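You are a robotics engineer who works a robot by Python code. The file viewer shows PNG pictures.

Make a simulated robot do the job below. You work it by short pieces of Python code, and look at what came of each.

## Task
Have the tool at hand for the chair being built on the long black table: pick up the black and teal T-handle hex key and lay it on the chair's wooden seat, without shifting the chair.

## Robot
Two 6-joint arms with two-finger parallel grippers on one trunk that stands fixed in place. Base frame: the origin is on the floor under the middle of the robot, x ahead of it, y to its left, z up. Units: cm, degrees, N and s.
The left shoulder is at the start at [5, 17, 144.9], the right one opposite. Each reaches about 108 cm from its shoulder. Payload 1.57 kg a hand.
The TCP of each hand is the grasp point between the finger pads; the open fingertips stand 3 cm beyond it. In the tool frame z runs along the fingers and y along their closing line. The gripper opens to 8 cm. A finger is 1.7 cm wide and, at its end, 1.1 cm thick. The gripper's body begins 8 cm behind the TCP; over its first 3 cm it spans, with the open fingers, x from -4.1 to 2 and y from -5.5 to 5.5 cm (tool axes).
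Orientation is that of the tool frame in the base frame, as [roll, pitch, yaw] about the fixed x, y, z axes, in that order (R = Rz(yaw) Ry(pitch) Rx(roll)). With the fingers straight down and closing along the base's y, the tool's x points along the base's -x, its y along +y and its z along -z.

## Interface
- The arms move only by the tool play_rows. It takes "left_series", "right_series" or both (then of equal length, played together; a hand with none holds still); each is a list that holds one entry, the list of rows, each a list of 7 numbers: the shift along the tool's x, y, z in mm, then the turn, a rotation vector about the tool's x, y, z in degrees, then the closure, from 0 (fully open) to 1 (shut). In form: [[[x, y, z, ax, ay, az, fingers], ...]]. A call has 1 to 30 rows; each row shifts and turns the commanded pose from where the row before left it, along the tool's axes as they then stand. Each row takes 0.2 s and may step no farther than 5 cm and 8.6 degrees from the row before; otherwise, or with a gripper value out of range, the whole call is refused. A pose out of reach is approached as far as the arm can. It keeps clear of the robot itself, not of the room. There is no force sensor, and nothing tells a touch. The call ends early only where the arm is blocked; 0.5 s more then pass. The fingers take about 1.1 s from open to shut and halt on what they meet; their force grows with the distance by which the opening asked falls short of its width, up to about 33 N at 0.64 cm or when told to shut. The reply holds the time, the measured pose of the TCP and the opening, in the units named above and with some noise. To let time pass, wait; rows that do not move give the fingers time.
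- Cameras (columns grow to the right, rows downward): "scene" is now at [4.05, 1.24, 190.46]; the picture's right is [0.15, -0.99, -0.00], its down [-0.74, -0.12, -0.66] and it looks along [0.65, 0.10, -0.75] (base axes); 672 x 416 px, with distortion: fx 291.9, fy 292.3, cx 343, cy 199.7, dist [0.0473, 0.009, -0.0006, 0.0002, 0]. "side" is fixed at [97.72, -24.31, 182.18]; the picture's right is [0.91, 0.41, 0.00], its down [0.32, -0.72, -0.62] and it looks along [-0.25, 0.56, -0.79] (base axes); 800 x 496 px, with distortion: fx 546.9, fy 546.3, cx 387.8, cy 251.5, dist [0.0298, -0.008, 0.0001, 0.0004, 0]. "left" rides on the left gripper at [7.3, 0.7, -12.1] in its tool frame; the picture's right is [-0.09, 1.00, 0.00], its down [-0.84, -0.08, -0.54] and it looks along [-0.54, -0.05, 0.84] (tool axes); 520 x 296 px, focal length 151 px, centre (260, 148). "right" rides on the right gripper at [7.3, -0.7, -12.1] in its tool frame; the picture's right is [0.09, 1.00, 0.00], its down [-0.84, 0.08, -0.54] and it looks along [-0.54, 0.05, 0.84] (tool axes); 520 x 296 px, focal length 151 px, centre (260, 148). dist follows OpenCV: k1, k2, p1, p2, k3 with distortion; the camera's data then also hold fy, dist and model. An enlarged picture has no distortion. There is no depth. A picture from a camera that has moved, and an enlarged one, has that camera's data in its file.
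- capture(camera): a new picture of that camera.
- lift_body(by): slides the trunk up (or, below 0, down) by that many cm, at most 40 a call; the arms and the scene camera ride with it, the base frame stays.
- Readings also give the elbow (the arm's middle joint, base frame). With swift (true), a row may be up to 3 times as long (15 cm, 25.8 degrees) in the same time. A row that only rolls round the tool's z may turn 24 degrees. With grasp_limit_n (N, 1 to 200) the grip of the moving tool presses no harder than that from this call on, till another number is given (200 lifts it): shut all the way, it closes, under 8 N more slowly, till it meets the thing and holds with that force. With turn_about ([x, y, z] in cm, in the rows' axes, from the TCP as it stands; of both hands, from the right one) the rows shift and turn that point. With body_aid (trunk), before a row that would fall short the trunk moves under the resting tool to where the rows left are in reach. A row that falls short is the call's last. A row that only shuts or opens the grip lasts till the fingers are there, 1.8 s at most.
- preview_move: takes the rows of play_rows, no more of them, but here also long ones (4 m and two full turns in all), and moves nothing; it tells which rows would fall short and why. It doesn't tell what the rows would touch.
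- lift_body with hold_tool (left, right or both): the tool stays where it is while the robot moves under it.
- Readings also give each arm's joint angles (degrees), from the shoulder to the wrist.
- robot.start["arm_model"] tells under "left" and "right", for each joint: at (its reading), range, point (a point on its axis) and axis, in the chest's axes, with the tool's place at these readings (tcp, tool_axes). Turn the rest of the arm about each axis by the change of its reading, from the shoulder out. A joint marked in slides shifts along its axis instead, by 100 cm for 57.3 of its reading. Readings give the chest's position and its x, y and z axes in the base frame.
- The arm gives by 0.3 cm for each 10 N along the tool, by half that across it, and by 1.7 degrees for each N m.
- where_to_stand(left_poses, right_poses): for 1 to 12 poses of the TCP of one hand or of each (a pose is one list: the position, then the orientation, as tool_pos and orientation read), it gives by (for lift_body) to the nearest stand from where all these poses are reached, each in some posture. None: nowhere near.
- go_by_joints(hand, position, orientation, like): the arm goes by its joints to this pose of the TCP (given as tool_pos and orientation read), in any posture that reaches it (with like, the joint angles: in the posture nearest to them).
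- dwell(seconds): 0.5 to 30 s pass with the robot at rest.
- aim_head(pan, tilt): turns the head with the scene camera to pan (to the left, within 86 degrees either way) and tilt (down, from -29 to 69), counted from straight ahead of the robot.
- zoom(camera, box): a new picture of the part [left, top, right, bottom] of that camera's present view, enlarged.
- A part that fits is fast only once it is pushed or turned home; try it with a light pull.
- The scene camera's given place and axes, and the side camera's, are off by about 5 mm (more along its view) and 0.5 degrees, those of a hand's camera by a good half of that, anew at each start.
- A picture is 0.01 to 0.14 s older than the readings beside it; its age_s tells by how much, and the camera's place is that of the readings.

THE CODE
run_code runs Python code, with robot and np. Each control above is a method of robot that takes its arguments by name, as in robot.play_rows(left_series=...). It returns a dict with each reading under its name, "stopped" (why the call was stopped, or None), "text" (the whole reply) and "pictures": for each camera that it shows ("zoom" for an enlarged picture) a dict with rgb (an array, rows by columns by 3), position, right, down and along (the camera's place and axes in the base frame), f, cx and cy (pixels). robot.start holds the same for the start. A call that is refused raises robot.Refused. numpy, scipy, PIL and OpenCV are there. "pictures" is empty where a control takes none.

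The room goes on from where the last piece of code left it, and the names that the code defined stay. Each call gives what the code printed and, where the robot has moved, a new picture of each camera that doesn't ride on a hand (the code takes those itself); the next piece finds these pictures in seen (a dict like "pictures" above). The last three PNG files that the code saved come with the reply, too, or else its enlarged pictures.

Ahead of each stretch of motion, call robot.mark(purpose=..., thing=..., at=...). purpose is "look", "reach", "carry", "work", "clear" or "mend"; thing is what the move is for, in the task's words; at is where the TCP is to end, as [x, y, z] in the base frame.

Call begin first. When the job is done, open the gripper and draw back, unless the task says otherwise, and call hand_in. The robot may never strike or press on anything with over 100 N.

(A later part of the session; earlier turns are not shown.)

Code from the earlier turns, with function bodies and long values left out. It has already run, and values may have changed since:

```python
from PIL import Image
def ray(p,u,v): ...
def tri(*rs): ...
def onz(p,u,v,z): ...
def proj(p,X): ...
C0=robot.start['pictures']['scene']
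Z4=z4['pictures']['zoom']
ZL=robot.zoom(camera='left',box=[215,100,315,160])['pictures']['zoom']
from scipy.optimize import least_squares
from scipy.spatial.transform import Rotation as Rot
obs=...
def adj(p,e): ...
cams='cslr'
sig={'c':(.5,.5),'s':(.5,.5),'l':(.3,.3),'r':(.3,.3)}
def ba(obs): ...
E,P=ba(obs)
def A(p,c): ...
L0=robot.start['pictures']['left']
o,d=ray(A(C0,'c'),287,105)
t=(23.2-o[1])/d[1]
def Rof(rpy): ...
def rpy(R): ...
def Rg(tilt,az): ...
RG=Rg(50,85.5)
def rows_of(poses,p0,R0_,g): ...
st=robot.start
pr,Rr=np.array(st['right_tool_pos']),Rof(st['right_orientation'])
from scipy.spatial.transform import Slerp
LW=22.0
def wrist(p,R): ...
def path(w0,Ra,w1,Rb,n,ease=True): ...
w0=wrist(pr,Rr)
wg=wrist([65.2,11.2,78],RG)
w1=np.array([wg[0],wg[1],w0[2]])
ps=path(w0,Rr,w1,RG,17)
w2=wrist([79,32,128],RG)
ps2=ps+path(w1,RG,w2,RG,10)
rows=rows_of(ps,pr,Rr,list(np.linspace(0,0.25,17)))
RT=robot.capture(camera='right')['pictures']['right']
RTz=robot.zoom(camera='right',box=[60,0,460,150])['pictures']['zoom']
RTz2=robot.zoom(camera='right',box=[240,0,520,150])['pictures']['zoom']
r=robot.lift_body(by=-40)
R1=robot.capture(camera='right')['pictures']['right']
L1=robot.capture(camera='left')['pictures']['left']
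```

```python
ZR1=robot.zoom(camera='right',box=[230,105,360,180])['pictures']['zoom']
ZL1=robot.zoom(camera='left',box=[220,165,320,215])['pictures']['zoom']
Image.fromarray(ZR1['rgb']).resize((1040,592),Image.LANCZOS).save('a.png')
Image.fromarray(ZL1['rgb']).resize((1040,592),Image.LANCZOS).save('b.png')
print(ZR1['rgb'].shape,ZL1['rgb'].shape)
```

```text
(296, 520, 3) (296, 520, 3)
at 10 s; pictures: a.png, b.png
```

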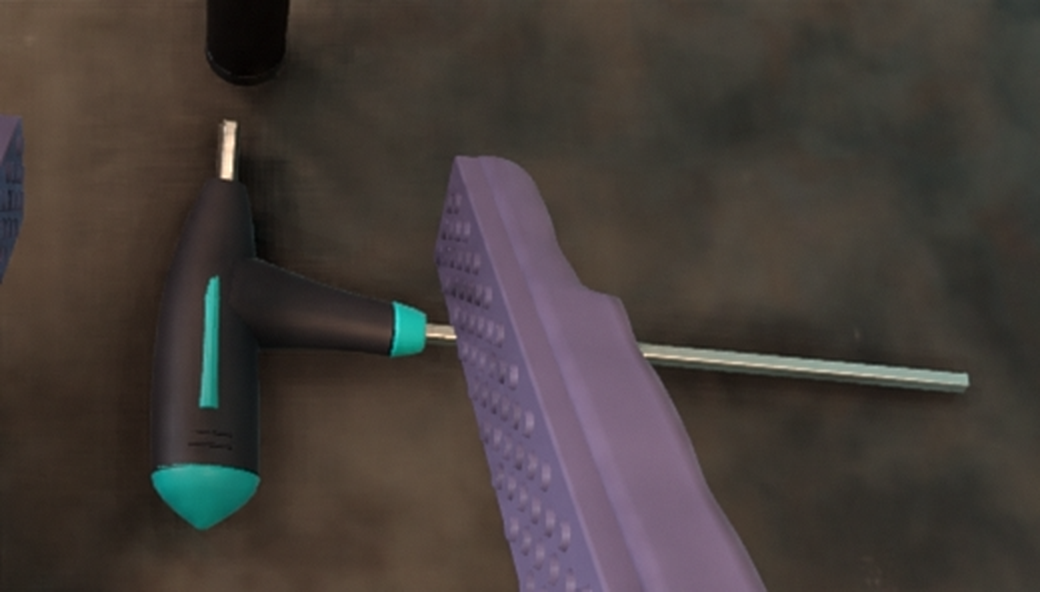

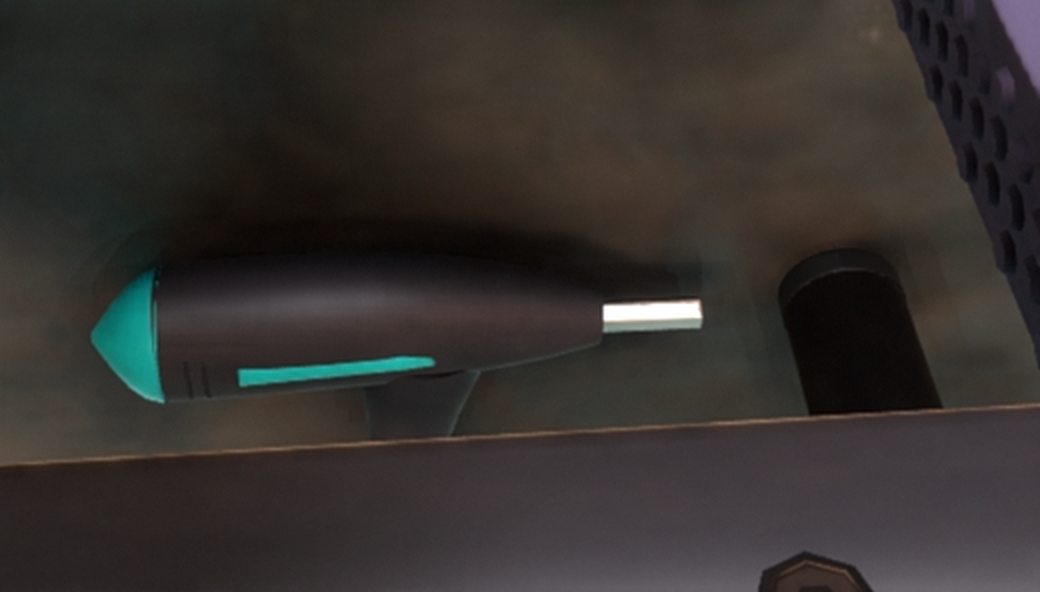

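```python
h=lambda u,v:((u+.5)/2-.5,(v+.5)/2-.5)
new={'cap':((203,530),(90,338)),'stub':((230,121),(702,313)),'stubroot':((226,181),(603,317)),'stripe1':((214,277),(434,361)),'stripe2':((209,407),(239,378))}
for n,(a,b) in new.items():
    print(n,tri(ray(ZR1,*h(*a)),ray(ZL1,*h(*b))), tri(ray(ZR1,*h(*a)),ray(ZL1,*h(*b)),*[ray(p,u,v) for p,c,u,v in obs[n] if c in 'lr']))
for n,a in dict(tip=(968,382),collar=(426,331)).items():
    print(n,tri(ray(ZR1,*h(*a)),*[ray(p,u,v) for p,c,u,v in obs[n] if c in 'lr']))
print('foot centre',tri(ray(ZR1,*h(247,50)),ray(ZL1,*h(842,296))))
for z in (76.2,76.6,77):
    print(z,[onz(ZR1,*h(*a),z)[:2].tolist() for a in [(152,478),(260,484),(153,380),(259,385),(259,346),(340,349),(390,354)]])
# table edge from left camera at two heights
for z in (74.5,75,75.5,76):
    print(z,onz(L0,260,88,z),onz(L1,260,(1466-1184)/2,z))
print(ZR1['position'],ZL1['position'])
```

```text
cap (array([64.75, 10.27, 76.48]), [0.2, 0.2]) (array([64.8 , 10.1 , 76.55]), [0.34, 0.16, 0.33])
stub (array([65.56, 20.94, 76.11]), [0.2, 0.2]) (array([65.73, 20.88, 76.1 ]), [0.27, 0.23, 0.24, 0.24])
stubroot (array([65.43, 19.2 , 76.18]), [0.2, 0.2]) (array([65.63, 19.12, 76.13]), [0.31, 0.21, 0.29, 0.27])
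stripe1 (array([65.04, 16.23, 77.2 ]), [0.18, 0.18]) (array([65.25, 16.11, 77.12]), [0.34, 0.16, 0.25, 0.16])
stripe2 (array([64.87, 12.96, 77.44]), [0.19, 0.19]) (array([65.09, 12.79, 77.32]), [0.4, 0.14, 0.31, 0.2])
tip (array([85.11, 13.99, 75.61]), [0.42, 0.31, 0.17])
collar (array([70.63, 15.05, 76.23]), [0.39, 0.21, 0.24])
foot centre (array([66.12, 23.51, 75.41]), [0.14, 0.14])
76.2 [[63.65, 11.72], [66.2, 11.57], [63.66, 14.12], [66.23, 14.0], [66.25, 14.99], [68.25, 14.92], [69.5, 14.8]]
76.6 [[63.65, 11.65], [66.17, 11.5], [63.66, 14.01], [66.19, 13.89], [66.21, 14.87], [68.19, 14.8], [69.41, 14.68]]
77 [[63.65, 11.57], [66.14, 11.43], [63.66, 13.9], [66.16, 13.78], [66.18, 14.75], [68.13, 14.68], [69.33, 14.56]]
74.5 [55.3 16.5 74.5] [55.28 16.68 74.5 ]
75 [55.2  16.51 75.  ] [54.99 16.71 75.  ]
75.5 [55.11 16.52 75.5 ] [54.7  16.74 75.5 ]
76 [55.01 16.53 76.  ] [54.42 16.76 76.  ]
[ 63.81   6.58 104.14] [43.49 17.79 94.94]
at 10 s; pictures: none, as the robot has not moved
```

```python
robot.mark(purpose='reach',thing='black and teal T-handle hex key',at=[64.9,11.2,77.9])
r=robot.lift_body(by=-12.7);print(r['text'])
R2=robot.capture(camera='right')['pictures']['right']
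ZR2=robot.zoom(camera='right',box=[190,60,350,180])['pictures']['zoom']
ZS2=robot.zoom(camera='side',box=[270,335,420,440])['pictures']['zoom']
ZC2=robot.zoom(camera='scene',box=[300,130,400,200])['pictures']['zoom']
```

```text
t: 12.0
left_tool_pos: [50.91, 17.08, 70.17]
left_orientation: [-180.0, 0.0, -180.0]
left_gripper_width: 7.97
left_joint angles: [0.0, 0.0, 1.7, 1.7, 0.0, -90.0, 0.0]
left_elbow: [40.86, 17.2, 92.3]
right_tool_pos: [64.94, 11.18, 77.97]
right_orientation: [-179.9, -50.1, 85.6]
right_gripper_width: 5.97
right_joint angles: [-10.9, 0.0, 4.5, 6.8, 49.1, -78.4, 100.0]
right_elbow: [53.58, -7.53, 92.08]
trunk travel left (down, up): [-42.7, 54.3]
chest position: [-0.08, -0.03, 92.14]
chest axes: [[1.0, 0.0, -0.0003], [0.0, 1.0, -0.0002], [0.0003, 0.0002, 1.0]]
head pan, tilt: [8.9, 48.8]
at 12 s; pictures: scene, side, 037_zoom.png, 038_zoom.png, 039_zoom.png
```

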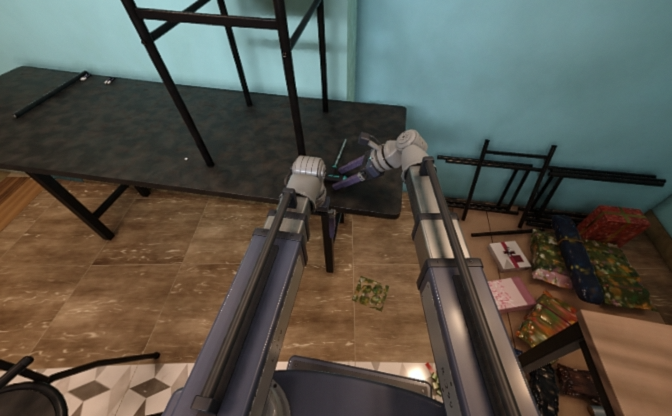

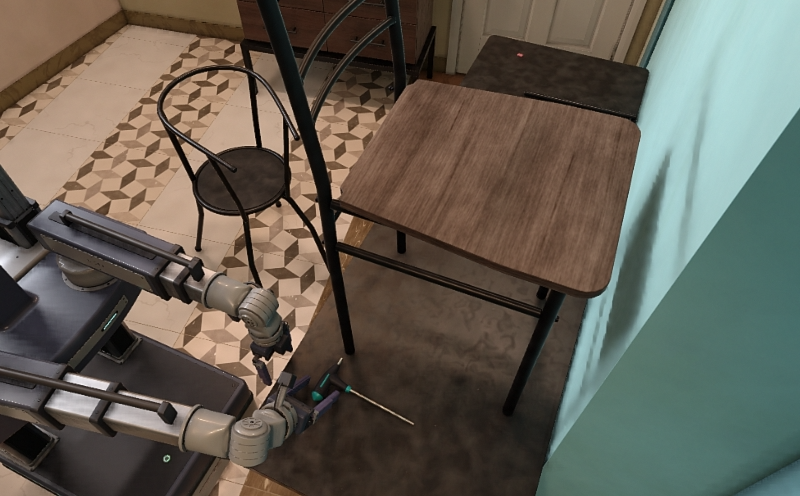

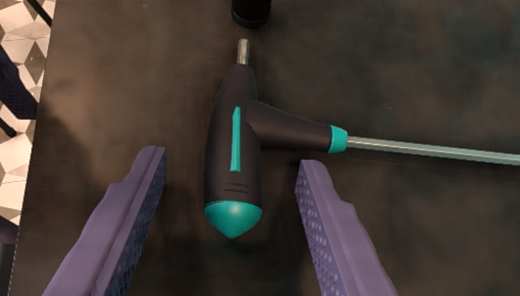

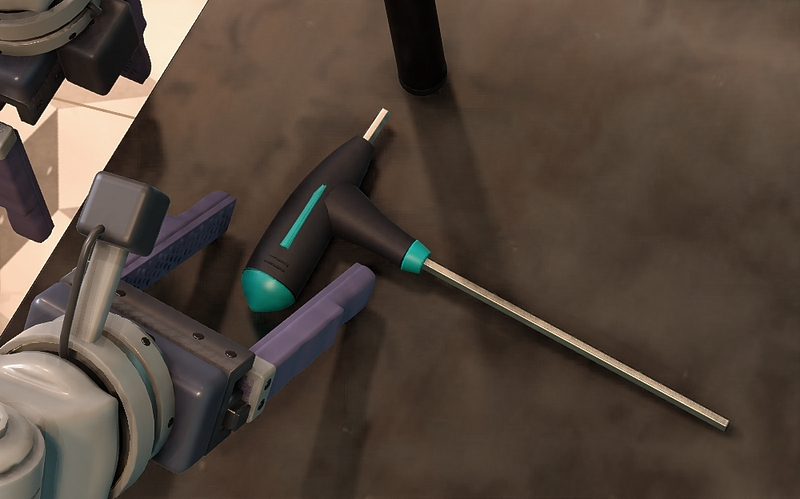

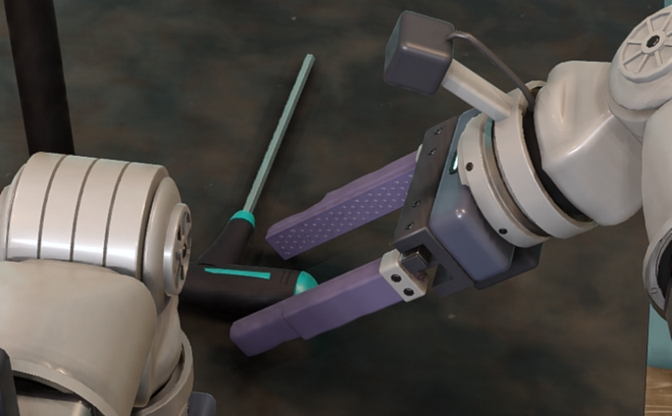

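```python
for n,a,b in [('stripe1',(237.5,107),(324,186)),('stripe2',(235,171),(285,247)),('stub',(243.5,40),(386,111)),('collar',(348,141),(427,264)),('fingR_up',(301,160),(358,264)),('fingL_up',(165,147),(236,197))]:
    print(n,tri(ray(ZR2,*a),ray(A(ZS2,'s'),*b)))
print('tip',tri(ray(ZR1,*h(426,331)),ray(ZR2,348,141)))
p=np.array(r['right_tool_pos']);R=Rof(r['right_orientation'])
for sy in (-3,3):
    for sx in (.85,-.85):
        X=p+R@[sx,sy,3];print(sx,sy,X.round(2),proj(ZR2,X).round(),proj(A(ZS2,'s'),X).round())
```

```text
stripe1 (array([65.18, 16.2 , 76.83]), [0.18, 0.18])
stripe2 (array([64.98, 13.11, 76.63]), [0.19, 0.19])
stub (array([65.67, 20.92, 75.79]), [0.17, 0.17])
collar (array([70.63, 15.32, 75.5 ]), [0.18, 0.18])
fingR_up (array([68.06, 13.92, 76.09]), [0.21, 0.21])
fingL_up (array([62.04, 14.03, 77.09]), [0.14, 0.14])
tip (array([70.69, 15.67, 75.25]), [0.04, 0.04])
0.85 -3 [62.16 14.24 76.7 ] [171. 150.] [241. 195.]
-0.85 -3 [62.08 13.16 75.4 ] [171. 184.] [231. 228.]
0.85 3 [68.14 13.79 76.69] [307. 161.] [358. 257.]
-0.85 3 [68.06 12.71 75.39] [300. 195.] [347. 290.]
at 12 s; pictures: none, as the robot has not moved
```

```python
def adj2(p,e):
    q=dict(p);B=np.column_stack([p['right'],p['down'],p['along']]);B2=B@Rot.from_rotvec(np.radians(e[3:])).as_matrix()
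    q['position']=np.array(p['position'])+B@e[:3];q['right'],q['down'],q['along']=B2.T
    return q
ob={k:list(v) for k,v in obs.items()}
for n,(a,b) in new.items():ob[n]+=[(ZR1,'r',*h(*a)),(ZL1,'l',*h(*b))]
ob['tip']+=[(ZR1,'r',*h(968,382)),(ZC2,'c',311,56)];ob['collar']+=[(ZR1,'r',*h(426,331)),(ZR2,'r',348,141),(ZC2,'c',247,212)]
ob['stripe1']+=[(ZR2,'r',237.5,107),(ZC2,'c',205,269)];ob['stripe2']+=[(ZR2,'r',235,171),(ZC2,'c',270,276)];ob['stub']+=[(ZR2,'r',243.5,40)];ob['stubroot']+=[(ZR2,'r',242,65)];ob['cap']+=[(ZR2,'r',232,239)]
ob['fR']=[(ZR2,'r',301,160),(ZS2,'s',358,264),(ZC2,'c',265,237)]
ob['fL']=[(ZR2,'r',165,147),(ZS2,'s',236,197),(ZC2,'c',232,322)]
ob['fRlow']=[(ZR2,'r',295,192),(ZC2,'c',281,259)]
known={'fR':p+R@[.85,3,3],'fL':p+R@[.85,-3,3],'fRlow':p+R@[-.85,3,3]}
def ba2(ob,known={},ks=0.15):
    names=list(ob)
    X0=np.array([tri(*[ray(q,u,v) for q,c,u,v in ob[n]])[0] for n in names])
    def res(x):
        E={c:x[6*i:6*i+6] for i,c in enumerate(cams)};X=x[24:].reshape(-1,3);r=[]
        for c in cams:r+=list(E[c][:3]/sig[c][0])+list(E[c][3:]/sig[c][1])
        for n,Xi in zip(names,X):
            for q,c,u,v in ob[n]:
                d=np.linalg.norm(Xi-q['position']);s=np.hypot(1.5,q['f']*0.07/d)
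                r+=list((proj(adj2(q,E[c]),Xi)-[u,v])/s)
            if n in known:r+=list((Xi-known[n])/ks)
        return np.array(r)
    s=least_squares(res,np.r_[np.zeros(24),X0.ravel()],loss='soft_l1')
    sd=np.sqrt(np.diag(np.linalg.inv(s.jac.T@s.jac)))[24:].reshape(-1,3)
    E={c:s.x[6*i:6*i+6] for i,c in enumerate(cams)}
    for n,X,d in zip(names,s.x[24:].reshape(-1,3),sd):print(n,X.round(2),d.round(2))
    for c in cams:print(c,E[c].round(2))
    print('cost',s.cost)
    return E,dict(zip(names,s.x[24:].reshape(-1,3)))
E2,P2=ba2(ob,known)
print(known)
```

```text
tip [85.29 14.22 75.41] [0.12 0.11 0.2 ]
collar [70.77 15.24 75.92] [0.1  0.11 0.17]
stub [65.78 21.15 75.78] [0.1  0.12 0.16]
stubroot [65.69 19.43 75.85] [0.1  0.12 0.16]
stripe1 [65.31 16.35 76.85] [0.1  0.1  0.14]
stripe2 [65.16 13.02 77.07] [0.1  0.1  0.14]
cap [65.06 10.26 76.06] [0.12 0.11 0.18]
fR [68.22 13.79 76.68] [0.1  0.09 0.12]
fL [62.04 14.3  76.71] [0.11 0.1  0.12]
fRlow [68.11 12.79 75.41] [0.11 0.12 0.13]
c [-0.19  0.16 -0.02  0.12 -0.48 -0.34]
s [-0.13  0.05 -0.08 -0.07 -0.26  0.08]
l [ 0.22 -0.02 -0.08  0.06  0.24  0.07]
r [ 0.3   0.11 -0.37 -0.12 -0.17 -0.29]
cost 10.63647741909686
{'fR': array([68.14463923, 13.79258413, 76.69438579]), 'fL': array([62.16171548, 14.24488754, 76.70110304]), 'fRlow': array([68.06097986, 12.70533362, 75.39020504])}
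at 12 s; pictures: none, as the robot has not moved
```

```python
def now(r,side='right'):return np.array(r[side+'_tool_pos']),Rof(r[side+'_orientation'])
p,R=now(r);w=wrist(p,R)
RG2=Rg(49.1,85.6)
q=np.array([65.0,11.35,w[2]+LW*RG2[2,2]]);print(q)
robot.mark(purpose='reach',thing='black and teal T-handle hex key',at=q.round(1).tolist())
rows=rows_of([(q,RG2)],p,R,0.4)+[[0,0,0,0,0,0,1.0]]
r=robot.play_rows(right_series=[rows]);print(r['text'])
ZR3=robot.zoom(camera='right',box=[190,60,350,180])['pictures']['zoom']
ZS3=robot.zoom(camera='side',box=[270,335,420,440])['pictures']['zoom']
Image.fromarray(np.vstack([RTz['rgb'],RTz2['rgb']])).resize((1040,1184),Image.LANCZOS).save('rt.png')
Image.fromarray(ZR3['rgb']).save('a.png');Image.fromarray(ZS3['rgb']).save('b.png')
print(RTz['rgb'].shape,RTz2['rgb'].shape)
```

```text
[65.        11.35      77.6775725]
t: 13.1
left_tool_pos: [50.9, 17.07, 70.16]
left_orientation: [-180.0, 0.0, -180.0]
left_gripper_width: 7.97
left_joint angles: [0.0, 0.0, 1.7, 1.7, 0.0, -90.0, 0.0]
left_elbow: [40.86, 17.2, 92.3]
right_tool_pos: [65.01, 11.31, 77.82]
right_orientation: [179.9, -49.0, 85.8]
right_gripper_width: 2.51
right_joint angles: [-11.3, 0.0, 4.5, 6.9, 48.1, -78.2, 100.3]
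right_elbow: [54.01, -7.24, 92.12]
right joints allow a turn about the tool's z of: [70.0, -270.0]
trunk travel left (down, up): [-42.7, 54.3]
chest position: [-0.08, -0.03, 92.13]
chest axes: [[1.0, 0.0, -0.0003], [0.0, 1.0, -0.0002], [0.0003, 0.0002, 1.0]]
head pan, tilt: [8.9, 48.8]
(296, 520, 3) (296, 520, 3)
at 13 s; pictures: scene, side, rt.png, a.png, b.png
```

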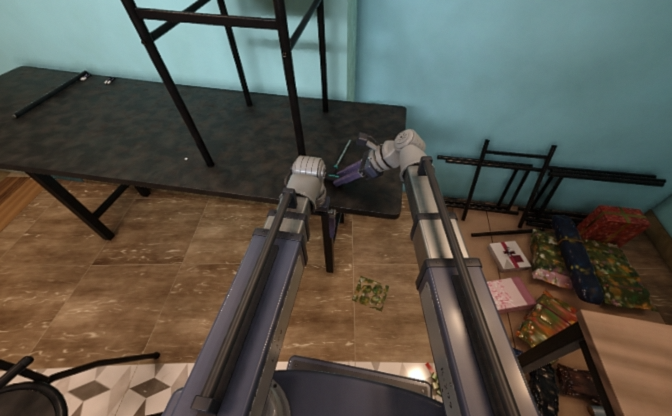

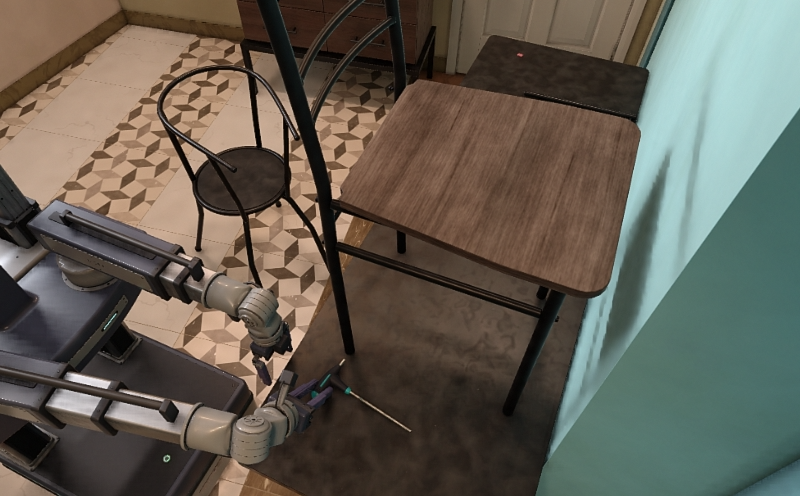

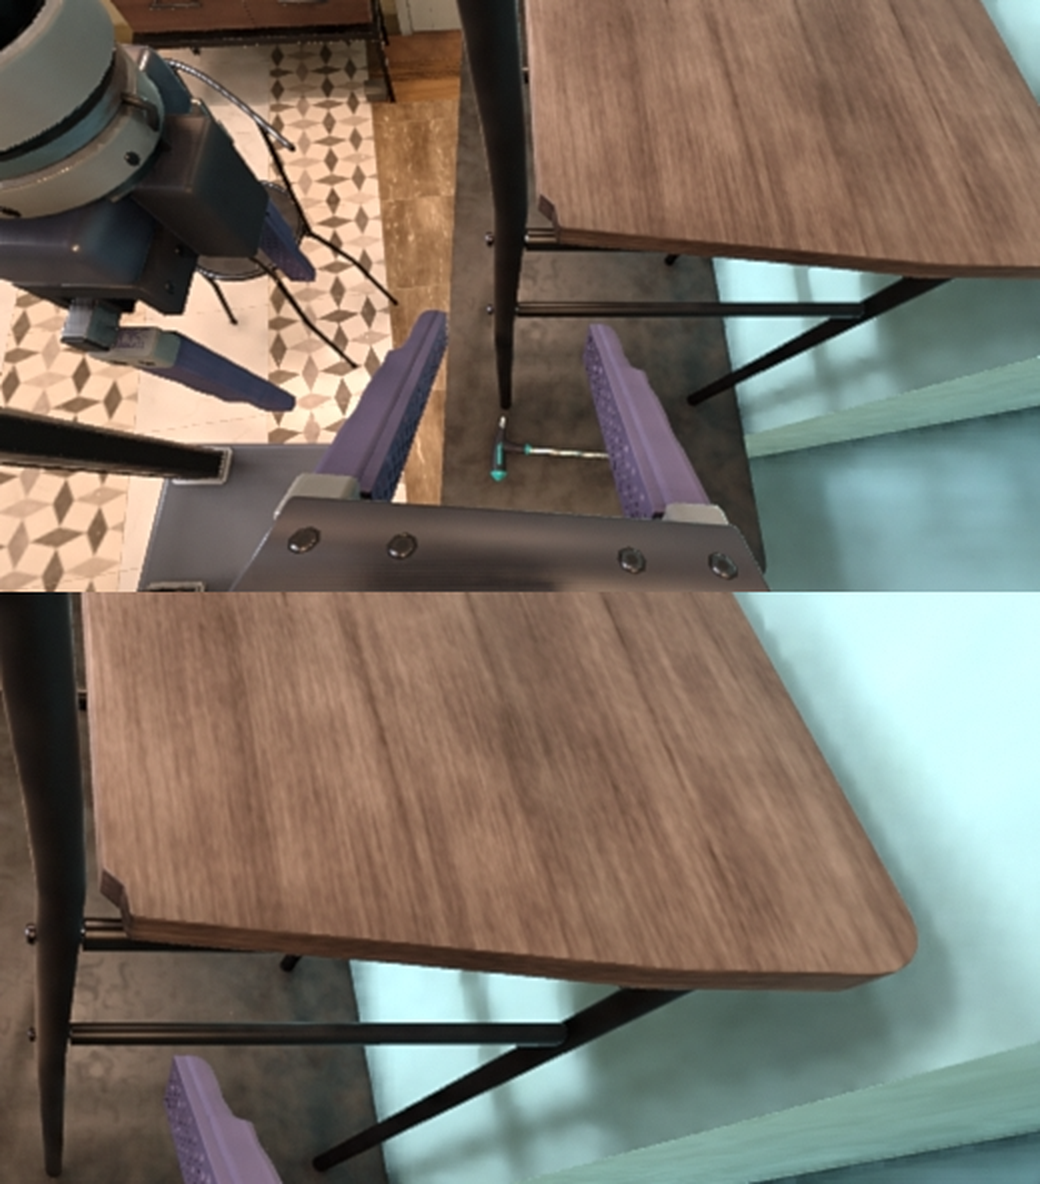

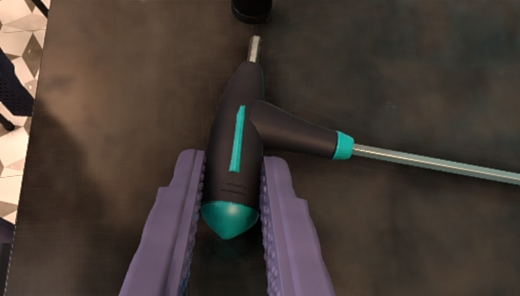

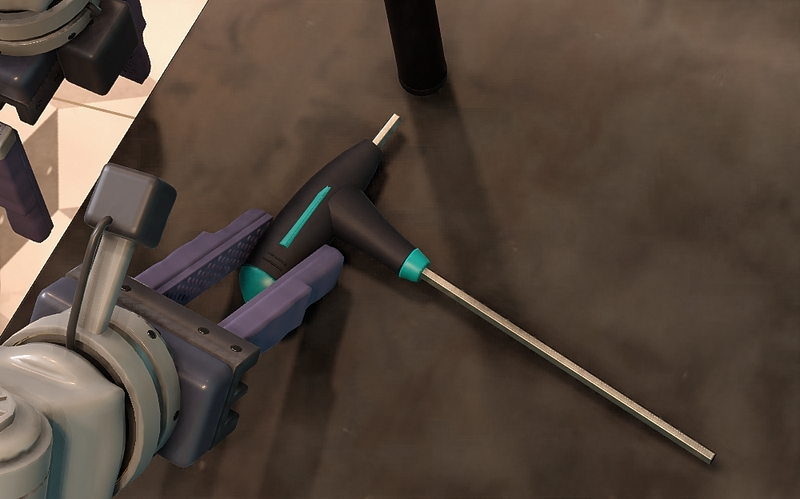

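```python
B=lambda q,c:adj2(q,E2[c])
g=lambda u,v:h(u,v-592)
Z6=robot.zoom(camera='side',box=[315,175,385,235])['pictures']['zoom']
for z in (124,124.5,125,125.5,126):
    print(z,'hand',[onz(B(RTz2,'r'),*g(u,v),z)[:2].tolist() for u,v in [(104,869),(123,883),(132,914),(400,940),(700,972),(880,973),(917,940),(740,597)]])
    print(z,'side',[onz(B(Z4,'s'),u,v,z)[:2].tolist() for u,v in [(167,213),(153,244),(153,266),(350,345),(480,395),(560,419),(598,400),(625,280)]])
print('post at seat',onz(B(RTz2,'r'),*g(59,933),122),'stretcher',onz(B(RTz2,'r'),*g(55,1033),110))
print(tri(ray(B(RTz2,'r'),*g(84,933)),ray(B(Z4,'s'),137,272)),tri(ray(B(RTz2,'r'),*g(72,1033)),ray(B(Z4,'s'),146,342)))
Image.fromarray(Z6['rgb']).save('a.png')
```

```text
124 hand [[67.05, 25.66], [67.89, 24.94], [68.24, 23.29], [80.42, 22.46], [94.68, 21.33], [104.05, 21.62], [106.97, 23.58], [107.06, 48.41]]
124 side [[66.43, 29.55], [67.09, 25.46], [68.34, 23.06], [87.09, 21.74], [98.04, 21.17], [104.2, 21.46], [106.52, 24.45], [106.29, 38.2]]
124.5 hand [[66.98, 25.2], [67.8, 24.49], [68.14, 22.89], [80.03, 22.07], [93.94, 20.97], [103.08, 21.25], [105.93, 23.17], [106.02, 47.39]]
124.5 side [[66.69, 29.09], [67.35, 25.03], [68.59, 22.65], [87.18, 21.34], [98.04, 20.78], [104.14, 21.07], [106.44, 24.03], [106.22, 37.66]]
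125 hand [[66.91, 24.73], [67.71, 24.04], [68.04, 22.48], [79.63, 21.69], [93.2, 20.61], [102.11, 20.88], [104.89, 22.75], [104.97, 46.37]]
125 side [[66.96, 28.63], [67.62, 24.6], [68.84, 22.24], [87.27, 20.95], [98.03, 20.39], [104.09, 20.67], [106.37, 23.61], [106.14, 37.12]]
125.5 hand [[66.84, 24.26], [67.62, 23.59], [67.94, 22.07], [79.24, 21.3], [92.45, 20.24], [101.14, 20.52], [103.85, 22.33], [103.93, 45.35]]
125.5 side [[67.23, 28.16], [67.88, 24.18], [69.09, 21.83], [87.36, 20.55], [98.03, 19.99], [104.03, 20.28], [106.29, 23.19], [106.07, 36.58]]
126 hand [[66.77, 23.8], [67.53, 23.14], [67.85, 21.66], [78.84, 20.91], [91.71, 19.88], [100.17, 20.15], [102.81, 21.92], [102.89, 44.33]]
126 side [[67.5, 27.7], [68.14, 23.75], [69.34, 21.42], [87.45, 20.15], [98.02, 19.6], [103.97, 19.88], [106.21, 22.77], [105.99, 36.04]]
post at seat [ 65.1   23.69 122.  ] stretcher [ 65.31  24.77 110.  ]
(array([ 66.28,  23.65, 121.92]), [0.12, 0.12]) (array([ 66.31,  23.72, 111.77]), [0.14, 0.14])
at 13 s; pictures: a.png
```

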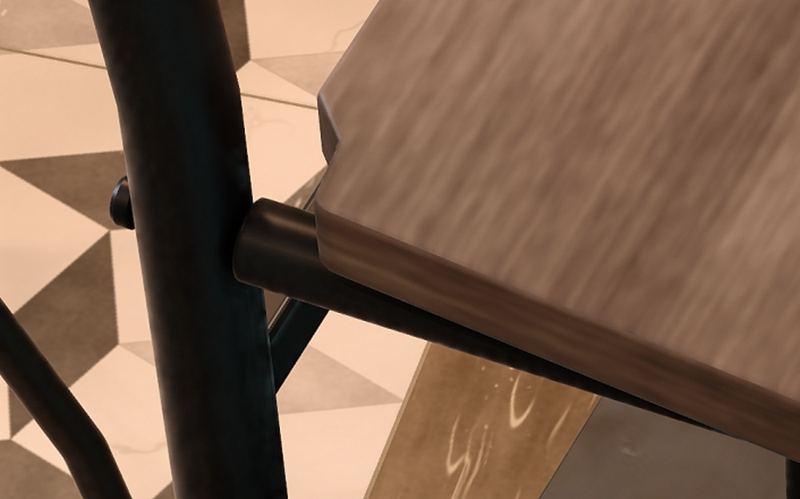

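```python
for a,b in [((318,95),(104,869)),((340,138),(123,883)),((318,207),(132,914))]:
    print(tri(ray(B(Z6,'s'),*a),ray(B(RTz2,'r'),*g(*b))))
grasp=r
robot.mark(purpose='carry',thing='black and teal T-handle hex key',at=[78.5,32.0,127.3])
r=robot.lift_body(by=13.8);print(r['text'])
ZR4=robot.zoom(camera='right',box=[190,60,350,180])['pictures']['zoom']
ZS4=robot.zoom(camera='side',box=[260,300,440,440])['pictures']['zoom']
```

```text
(array([ 67.03,  25.44, 124.19]), [0.04, 0.04])
(array([ 67.86,  24.69, 124.17]), [0.07, 0.07])
(array([ 68.22,  23.15, 124.05]), [0.08, 0.08])
t: 15.2
left_tool_pos: [50.82, 16.97, 83.97]
left_orientation: [-180.0, 0.0, -180.0]
left_gripper_width: 7.97
left_joint angles: [0.0, 0.0, 1.7, 1.7, 0.0, -90.0, 0.0]
left_elbow: [40.51, 16.86, 106.28]
right_tool_pos: [64.99, 11.42, 91.39]
right_orientation: [179.9, -49.0, 85.8]
right_gripper_width: 2.51
right_joint angles: [-11.3, 0.0, 4.5, 6.9, 48.0, -78.2, 100.3]
right_elbow: [54.13, -7.27, 106.16]
trunk travel left (down, up): [-56.5, 40.5]
chest position: [0.05, 0.1, 105.84]
chest axes: [[1.0, 0.0, -0.0004], [0.0, 1.0, -0.0002], [0.0004, 0.0002, 1.0]]
head pan, tilt: [8.9, 48.8]
at 15 s; pictures: scene, side, 047_zoom.png, 048_zoom.png
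```

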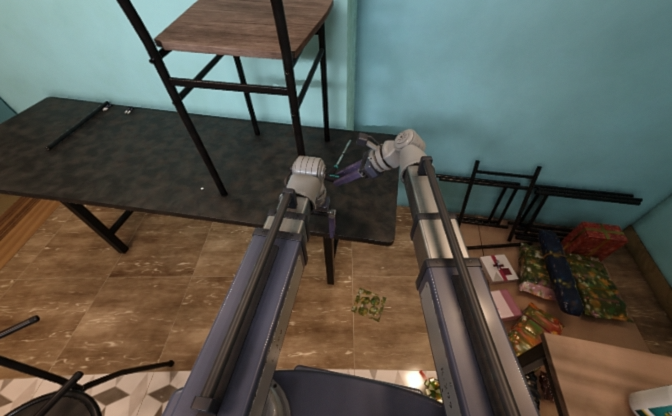

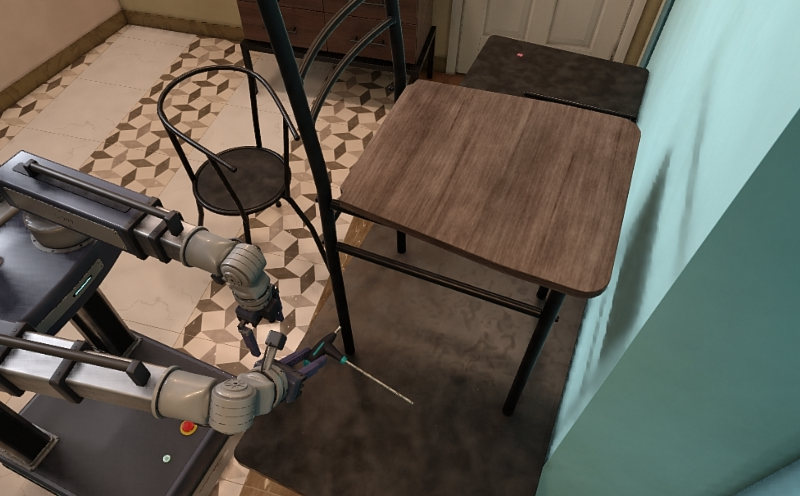

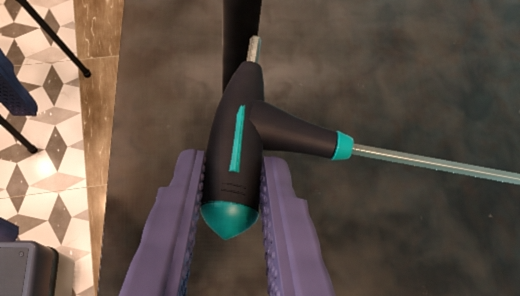

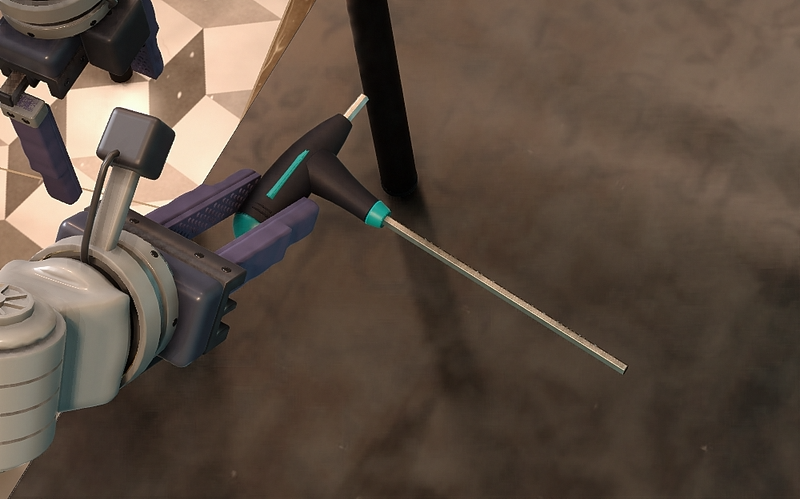

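```python
p,R=now(r);w=wrist(p,R)
def smooth(pts,n):
    from scipy.special import comb
    pts=np.array(pts,float);m=len(pts)-1;out=[]
    for i in range(1,n+1):
        t=i/n;t=0.4*t+0.6*(3*t*t-2*t**3)
        out.append(sum(comb(m,k)*t**k*(1-t)**(m-k)*pts[k] for k in range(m+1)))
    return out
z=p[2]
pts=smooth([p,[68,7.0,z],[77.5,6.5,z]],7)
rows=rows_of([(q,R) for q in pts],p,R,1.0)
pv=robot.preview_move(right_series=[rows]);print(pv['text']);assert 'every row' in pv['text']
r=robot.play_rows(right_series=[rows]);print(r['right_tool_pos'],r['right_orientation'],r['stopped'])
assert r['stopped'] is None and abs(r['right_tool_pos'][1]-6.5)<0.7
r=robot.lift_body(by=40);print(r['text'])
R5=robot.capture(camera='right')['pictures']['right']
Image.fromarray(R5['rgb']).resize((1040,592),Image.LANCZOS).save('a.png')
```

```text
every row is in reach
[77.68, 6.34, 91.35] [179.9, -49.0, 85.8] None
t: 22.5
left_tool_pos: [50.97, 17.18, 123.88]
left_orientation: [-180.0, 0.0, -180.0]
left_gripper_width: 7.97
left_joint angles: [0.1, 0.0, 1.7, 1.7, 0.0, -90.0, -0.1]
left_elbow: [40.98, 16.96, 146.3]
right_tool_pos: [77.53, 6.41, 131.41]
right_orientation: [179.8, -49.0, 85.9]
right_gripper_width: 2.48
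right_joint angles: [-5.5, 0.0, 7.9, 10.2, 48.6, -82.6, 96.4]
right_elbow: [66.37, -10.95, 145.63]
trunk travel left (down, up): [-96.5, 0.5]
chest position: [0.13, 0.08, 145.95]
chest axes: [[1.0, 0.0, -0.0005], [0.0, 1.0, -0.0001], [0.0005, 0.0001, 1.0]]
head pan, tilt: [8.9, 48.8]
at 23 s; pictures: scene, side, a.png
```

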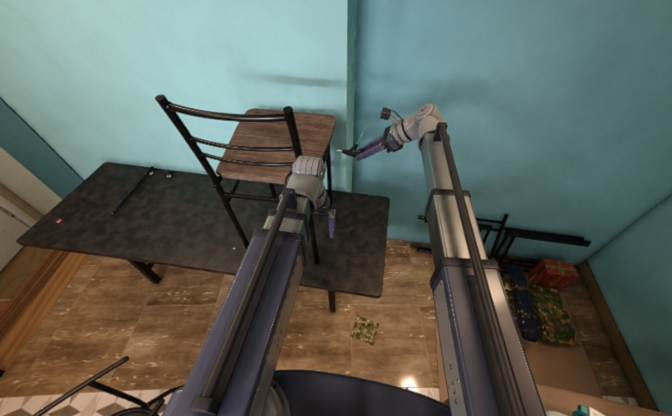

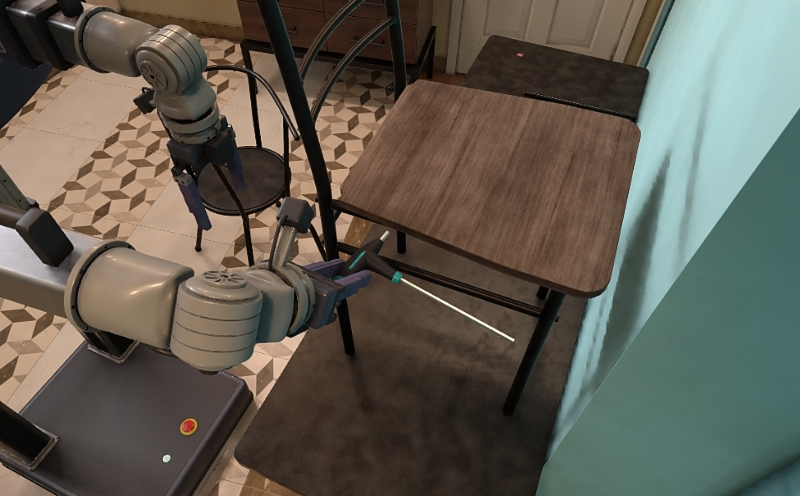

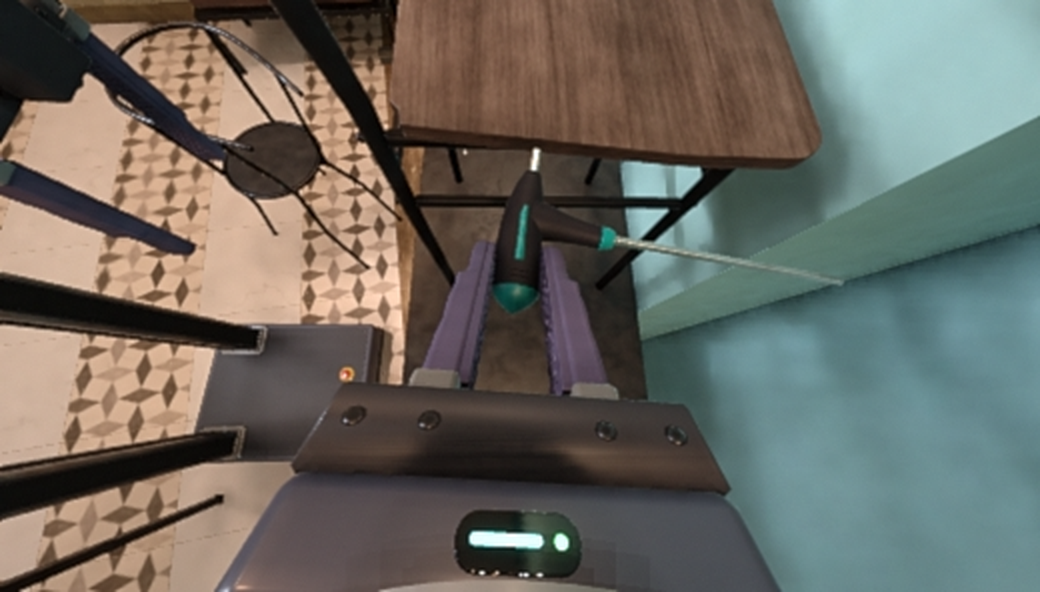

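```python
p,R=now(r)
robot.mark(purpose='carry',thing='black and teal T-handle hex key',at=[78.8,31.5,127.1])
pts=smooth([p,[78.8,31.5,p[2]]],11)
rows=rows_of([(q,R) for q in pts],p,R,1.0)
pv=robot.preview_move(right_series=[rows]);print(pv['text']);assert 'every row' in pv['text']
r=robot.play_rows(right_series=[rows]);print(r['text'])
R6=robot.capture(camera='right')['pictures']['right']
ZR6=robot.zoom(camera='right',box=[200,40,460,188])['pictures']['zoom']
ZS6=robot.zoom(camera='side',box=[370,110,610,260])['pictures']['zoom']
Image.fromarray(R6['rgb']).resize((1040,592),Image.LANCZOS).save('a.png')
Image.fromarray(ZR6['rgb']).resize((1040,592),Image.LANCZOS).save('b.png')
Image.fromarray(ZS6['rgb']).save('c.png')
```

```text
every row is in reach
t: 25.3
left_tool_pos: [50.98, 17.22, 123.85]
left_orientation: [-180.0, 0.0, -180.0]
left_gripper_width: 7.97
left_joint angles: [0.1, 0.0, 1.7, 1.7, 0.0, -90.0, -0.1]
left_elbow: [40.98, 16.96, 146.3]
right_tool_pos: [78.95, 31.58, 131.4]
right_orientation: [179.8, -49.2, 85.9]
right_gripper_width: 2.48
right_joint angles: [-23.7, 0.0, 10.2, 12.3, 45.6, -69.1, 109.1]
right_elbow: [68.48, 10.98, 146.27]
right joints allow a turn about the tool's z of: [60.0, -280.0]
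trunk travel left (down, up): [-96.5, 0.5]
chest position: [0.13, 0.13, 145.92]
chest axes: [[1.0, 0.0, -0.0006], [0.0, 1.0, -0.0005], [0.0006, 0.0005, 1.0]]
head pan, tilt: [8.9, 48.8]
at 25 s; pictures: scene, side, a.png, b.png, c.png
```

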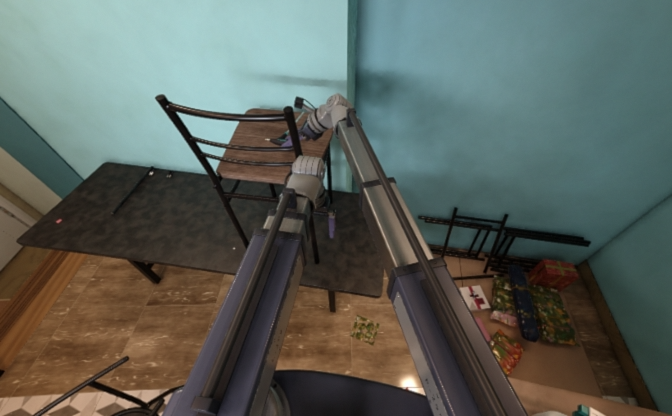

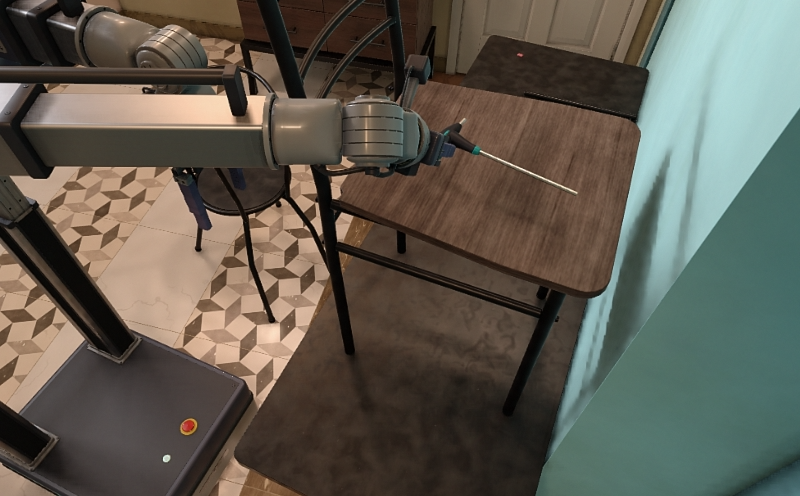

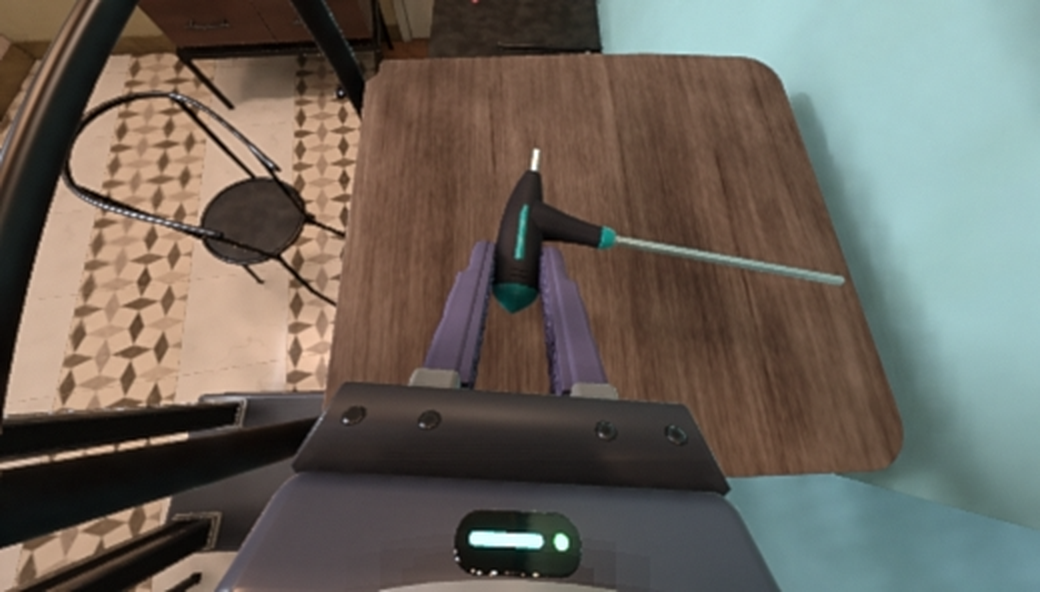

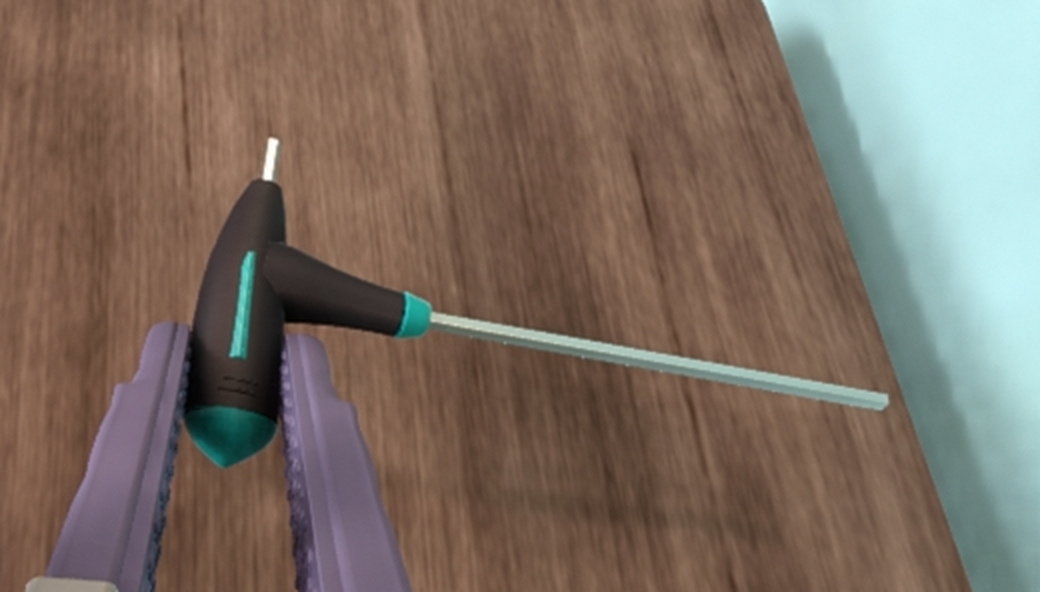

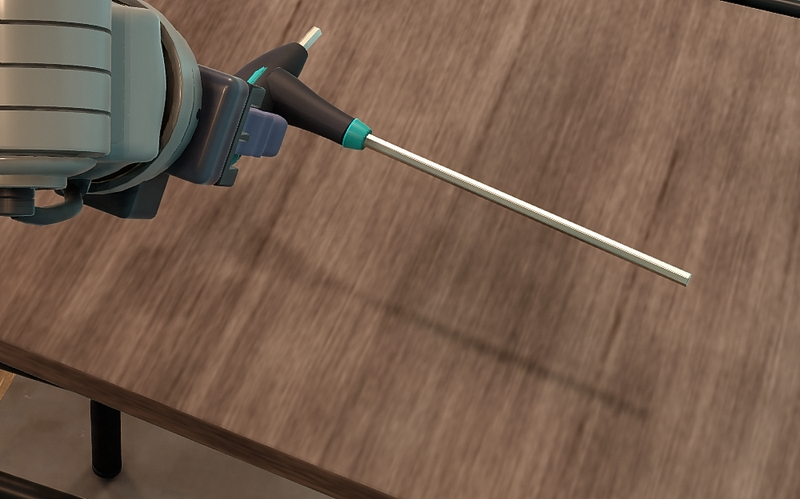

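```python
from scipy.ndimage import map_coordinates,gaussian_filter
def ortho(q,x0,x1,y0,y1,z,s=0.08):
    xs,ys=np.meshgrid(np.arange(x0,x1,s),np.arange(y0,y1,s));X=np.stack([xs,ys,np.full_like(xs,z)],-1)-q['position']
    d=X@q['along'];u=q['cx']+q['f']*(X@q['right'])/d;v=q['cy']+q['f']*(X@q['down'])/d
    im=map_coordinates(q['rgb'].astype(float).mean(2),[v,u],order=1,mode='nearest')
    return gaussian_filter(im,1.2)-gaussian_filter(im,8)
a,b=B(ZR6,'r'),B(ZS6,'s')
for n,u,v in [('tip',(887,402),(689,279)),('collar',(431,319),(368,141)),('stub',(274,139),(318,30))]:
    print(n,tri(ray(a,*h(*u)),ray(b,*v)))
for box in [(84,90,26,32),(90,96,26,31),(96,102,26,31),(90,100,44,50),(86,92,46,52)]:
    best=[]
    for z in np.arange(123,125.6,0.05):
        i1,i2=ortho(a,*box,z),ortho(b,*box,z)
        best.append((np.corrcoef(i1.ravel(),i2.ravel())[0,1],z))
    print(box,np.round(max(best),2))
```

```text
tip (array([ 99.3 ,  32.82, 129.22]), [0.07, 0.07])
collar (array([ 85.  ,  35.04, 129.6 ]), [0.11, 0.11])
stub (array([ 80.52,  41.29, 129.55]), [0.08, 0.08])
(84, 90, 26, 32) [  0.72 124.6 ]
(90, 96, 26, 31) [  0.8  124.55]
(96, 102, 26, 31) [  0.76 124.55]
(90, 100, 44, 50) [  0.92 124.65]
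(86, 92, 46, 52) [  0.95 124.65]
at 25 s; pictures: none, as the robot has not moved
```

```python
robot.mark(purpose='carry',thing='black and teal T-handle hex key',at=[78.9,31.6,127.3])
r=robot.lift_body(by=-4.1);print(r['text'])
ZR7=robot.zoom(camera='right',box=[200,40,460,188])['pictures']['zoom']
ZS7=robot.zoom(camera='side',box=[370,110,610,260])['pictures']['zoom']
Image.fromarray(ZR7['rgb']).resize((1040,592),Image.LANCZOS).save('b.png')
Image.fromarray(ZS7['rgb']).save('c.png')
a,b=B(ZR7,'r'),B(ZS7,'s')
for box in [(84,90,26,31),(90,96,26,31),(90,100,42,48),(86,92,44,50)]:
    best=[]
    for z in np.arange(123,125.6,0.05):
        i1,i2=ortho(a,*box,z),ortho(b,*box,z)
        best.append((np.corrcoef(i1.ravel(),i2.ravel())[0,1],z))
    print(box,np.round(max(best),2))
```

```text
t: 26.5
left_tool_pos: [50.95, 17.14, 119.92]
left_orientation: [-180.0, 0.0, -180.0]
left_gripper_width: 7.97
left_joint angles: [0.0, 0.0, 1.7, 1.7, 0.0, -90.0, 0.0]
left_elbow: [40.7, 16.61, 142.05]
right_tool_pos: [78.97, 31.66, 127.44]
right_orientation: [179.9, -49.0, 85.8]
right_gripper_width: 2.48
right_joint angles: [-23.7, 0.0, 10.2, 12.3, 45.4, -69.2, 109.2]
right_elbow: [68.54, 10.8, 141.96]
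trunk travel left (down, up): [-92.4, 4.6]
chest position: [0.05, -0.01, 141.88]
chest axes: [[1.0, 0.0, -0.0005], [0.0, 1.0, -0.0005], [0.0005, 0.0005, 1.0]]
head pan, tilt: [8.9, 48.8]
(84, 90, 26, 31) [  0.86 124.55]
(90, 96, 26, 31) [  0.84 124.55]
(90, 100, 42, 48) [  0.92 124.6 ]
(86, 92, 44, 50) [  0.93 124.6 ]
at 26 s; pictures: scene, side, b.png, c.png
```

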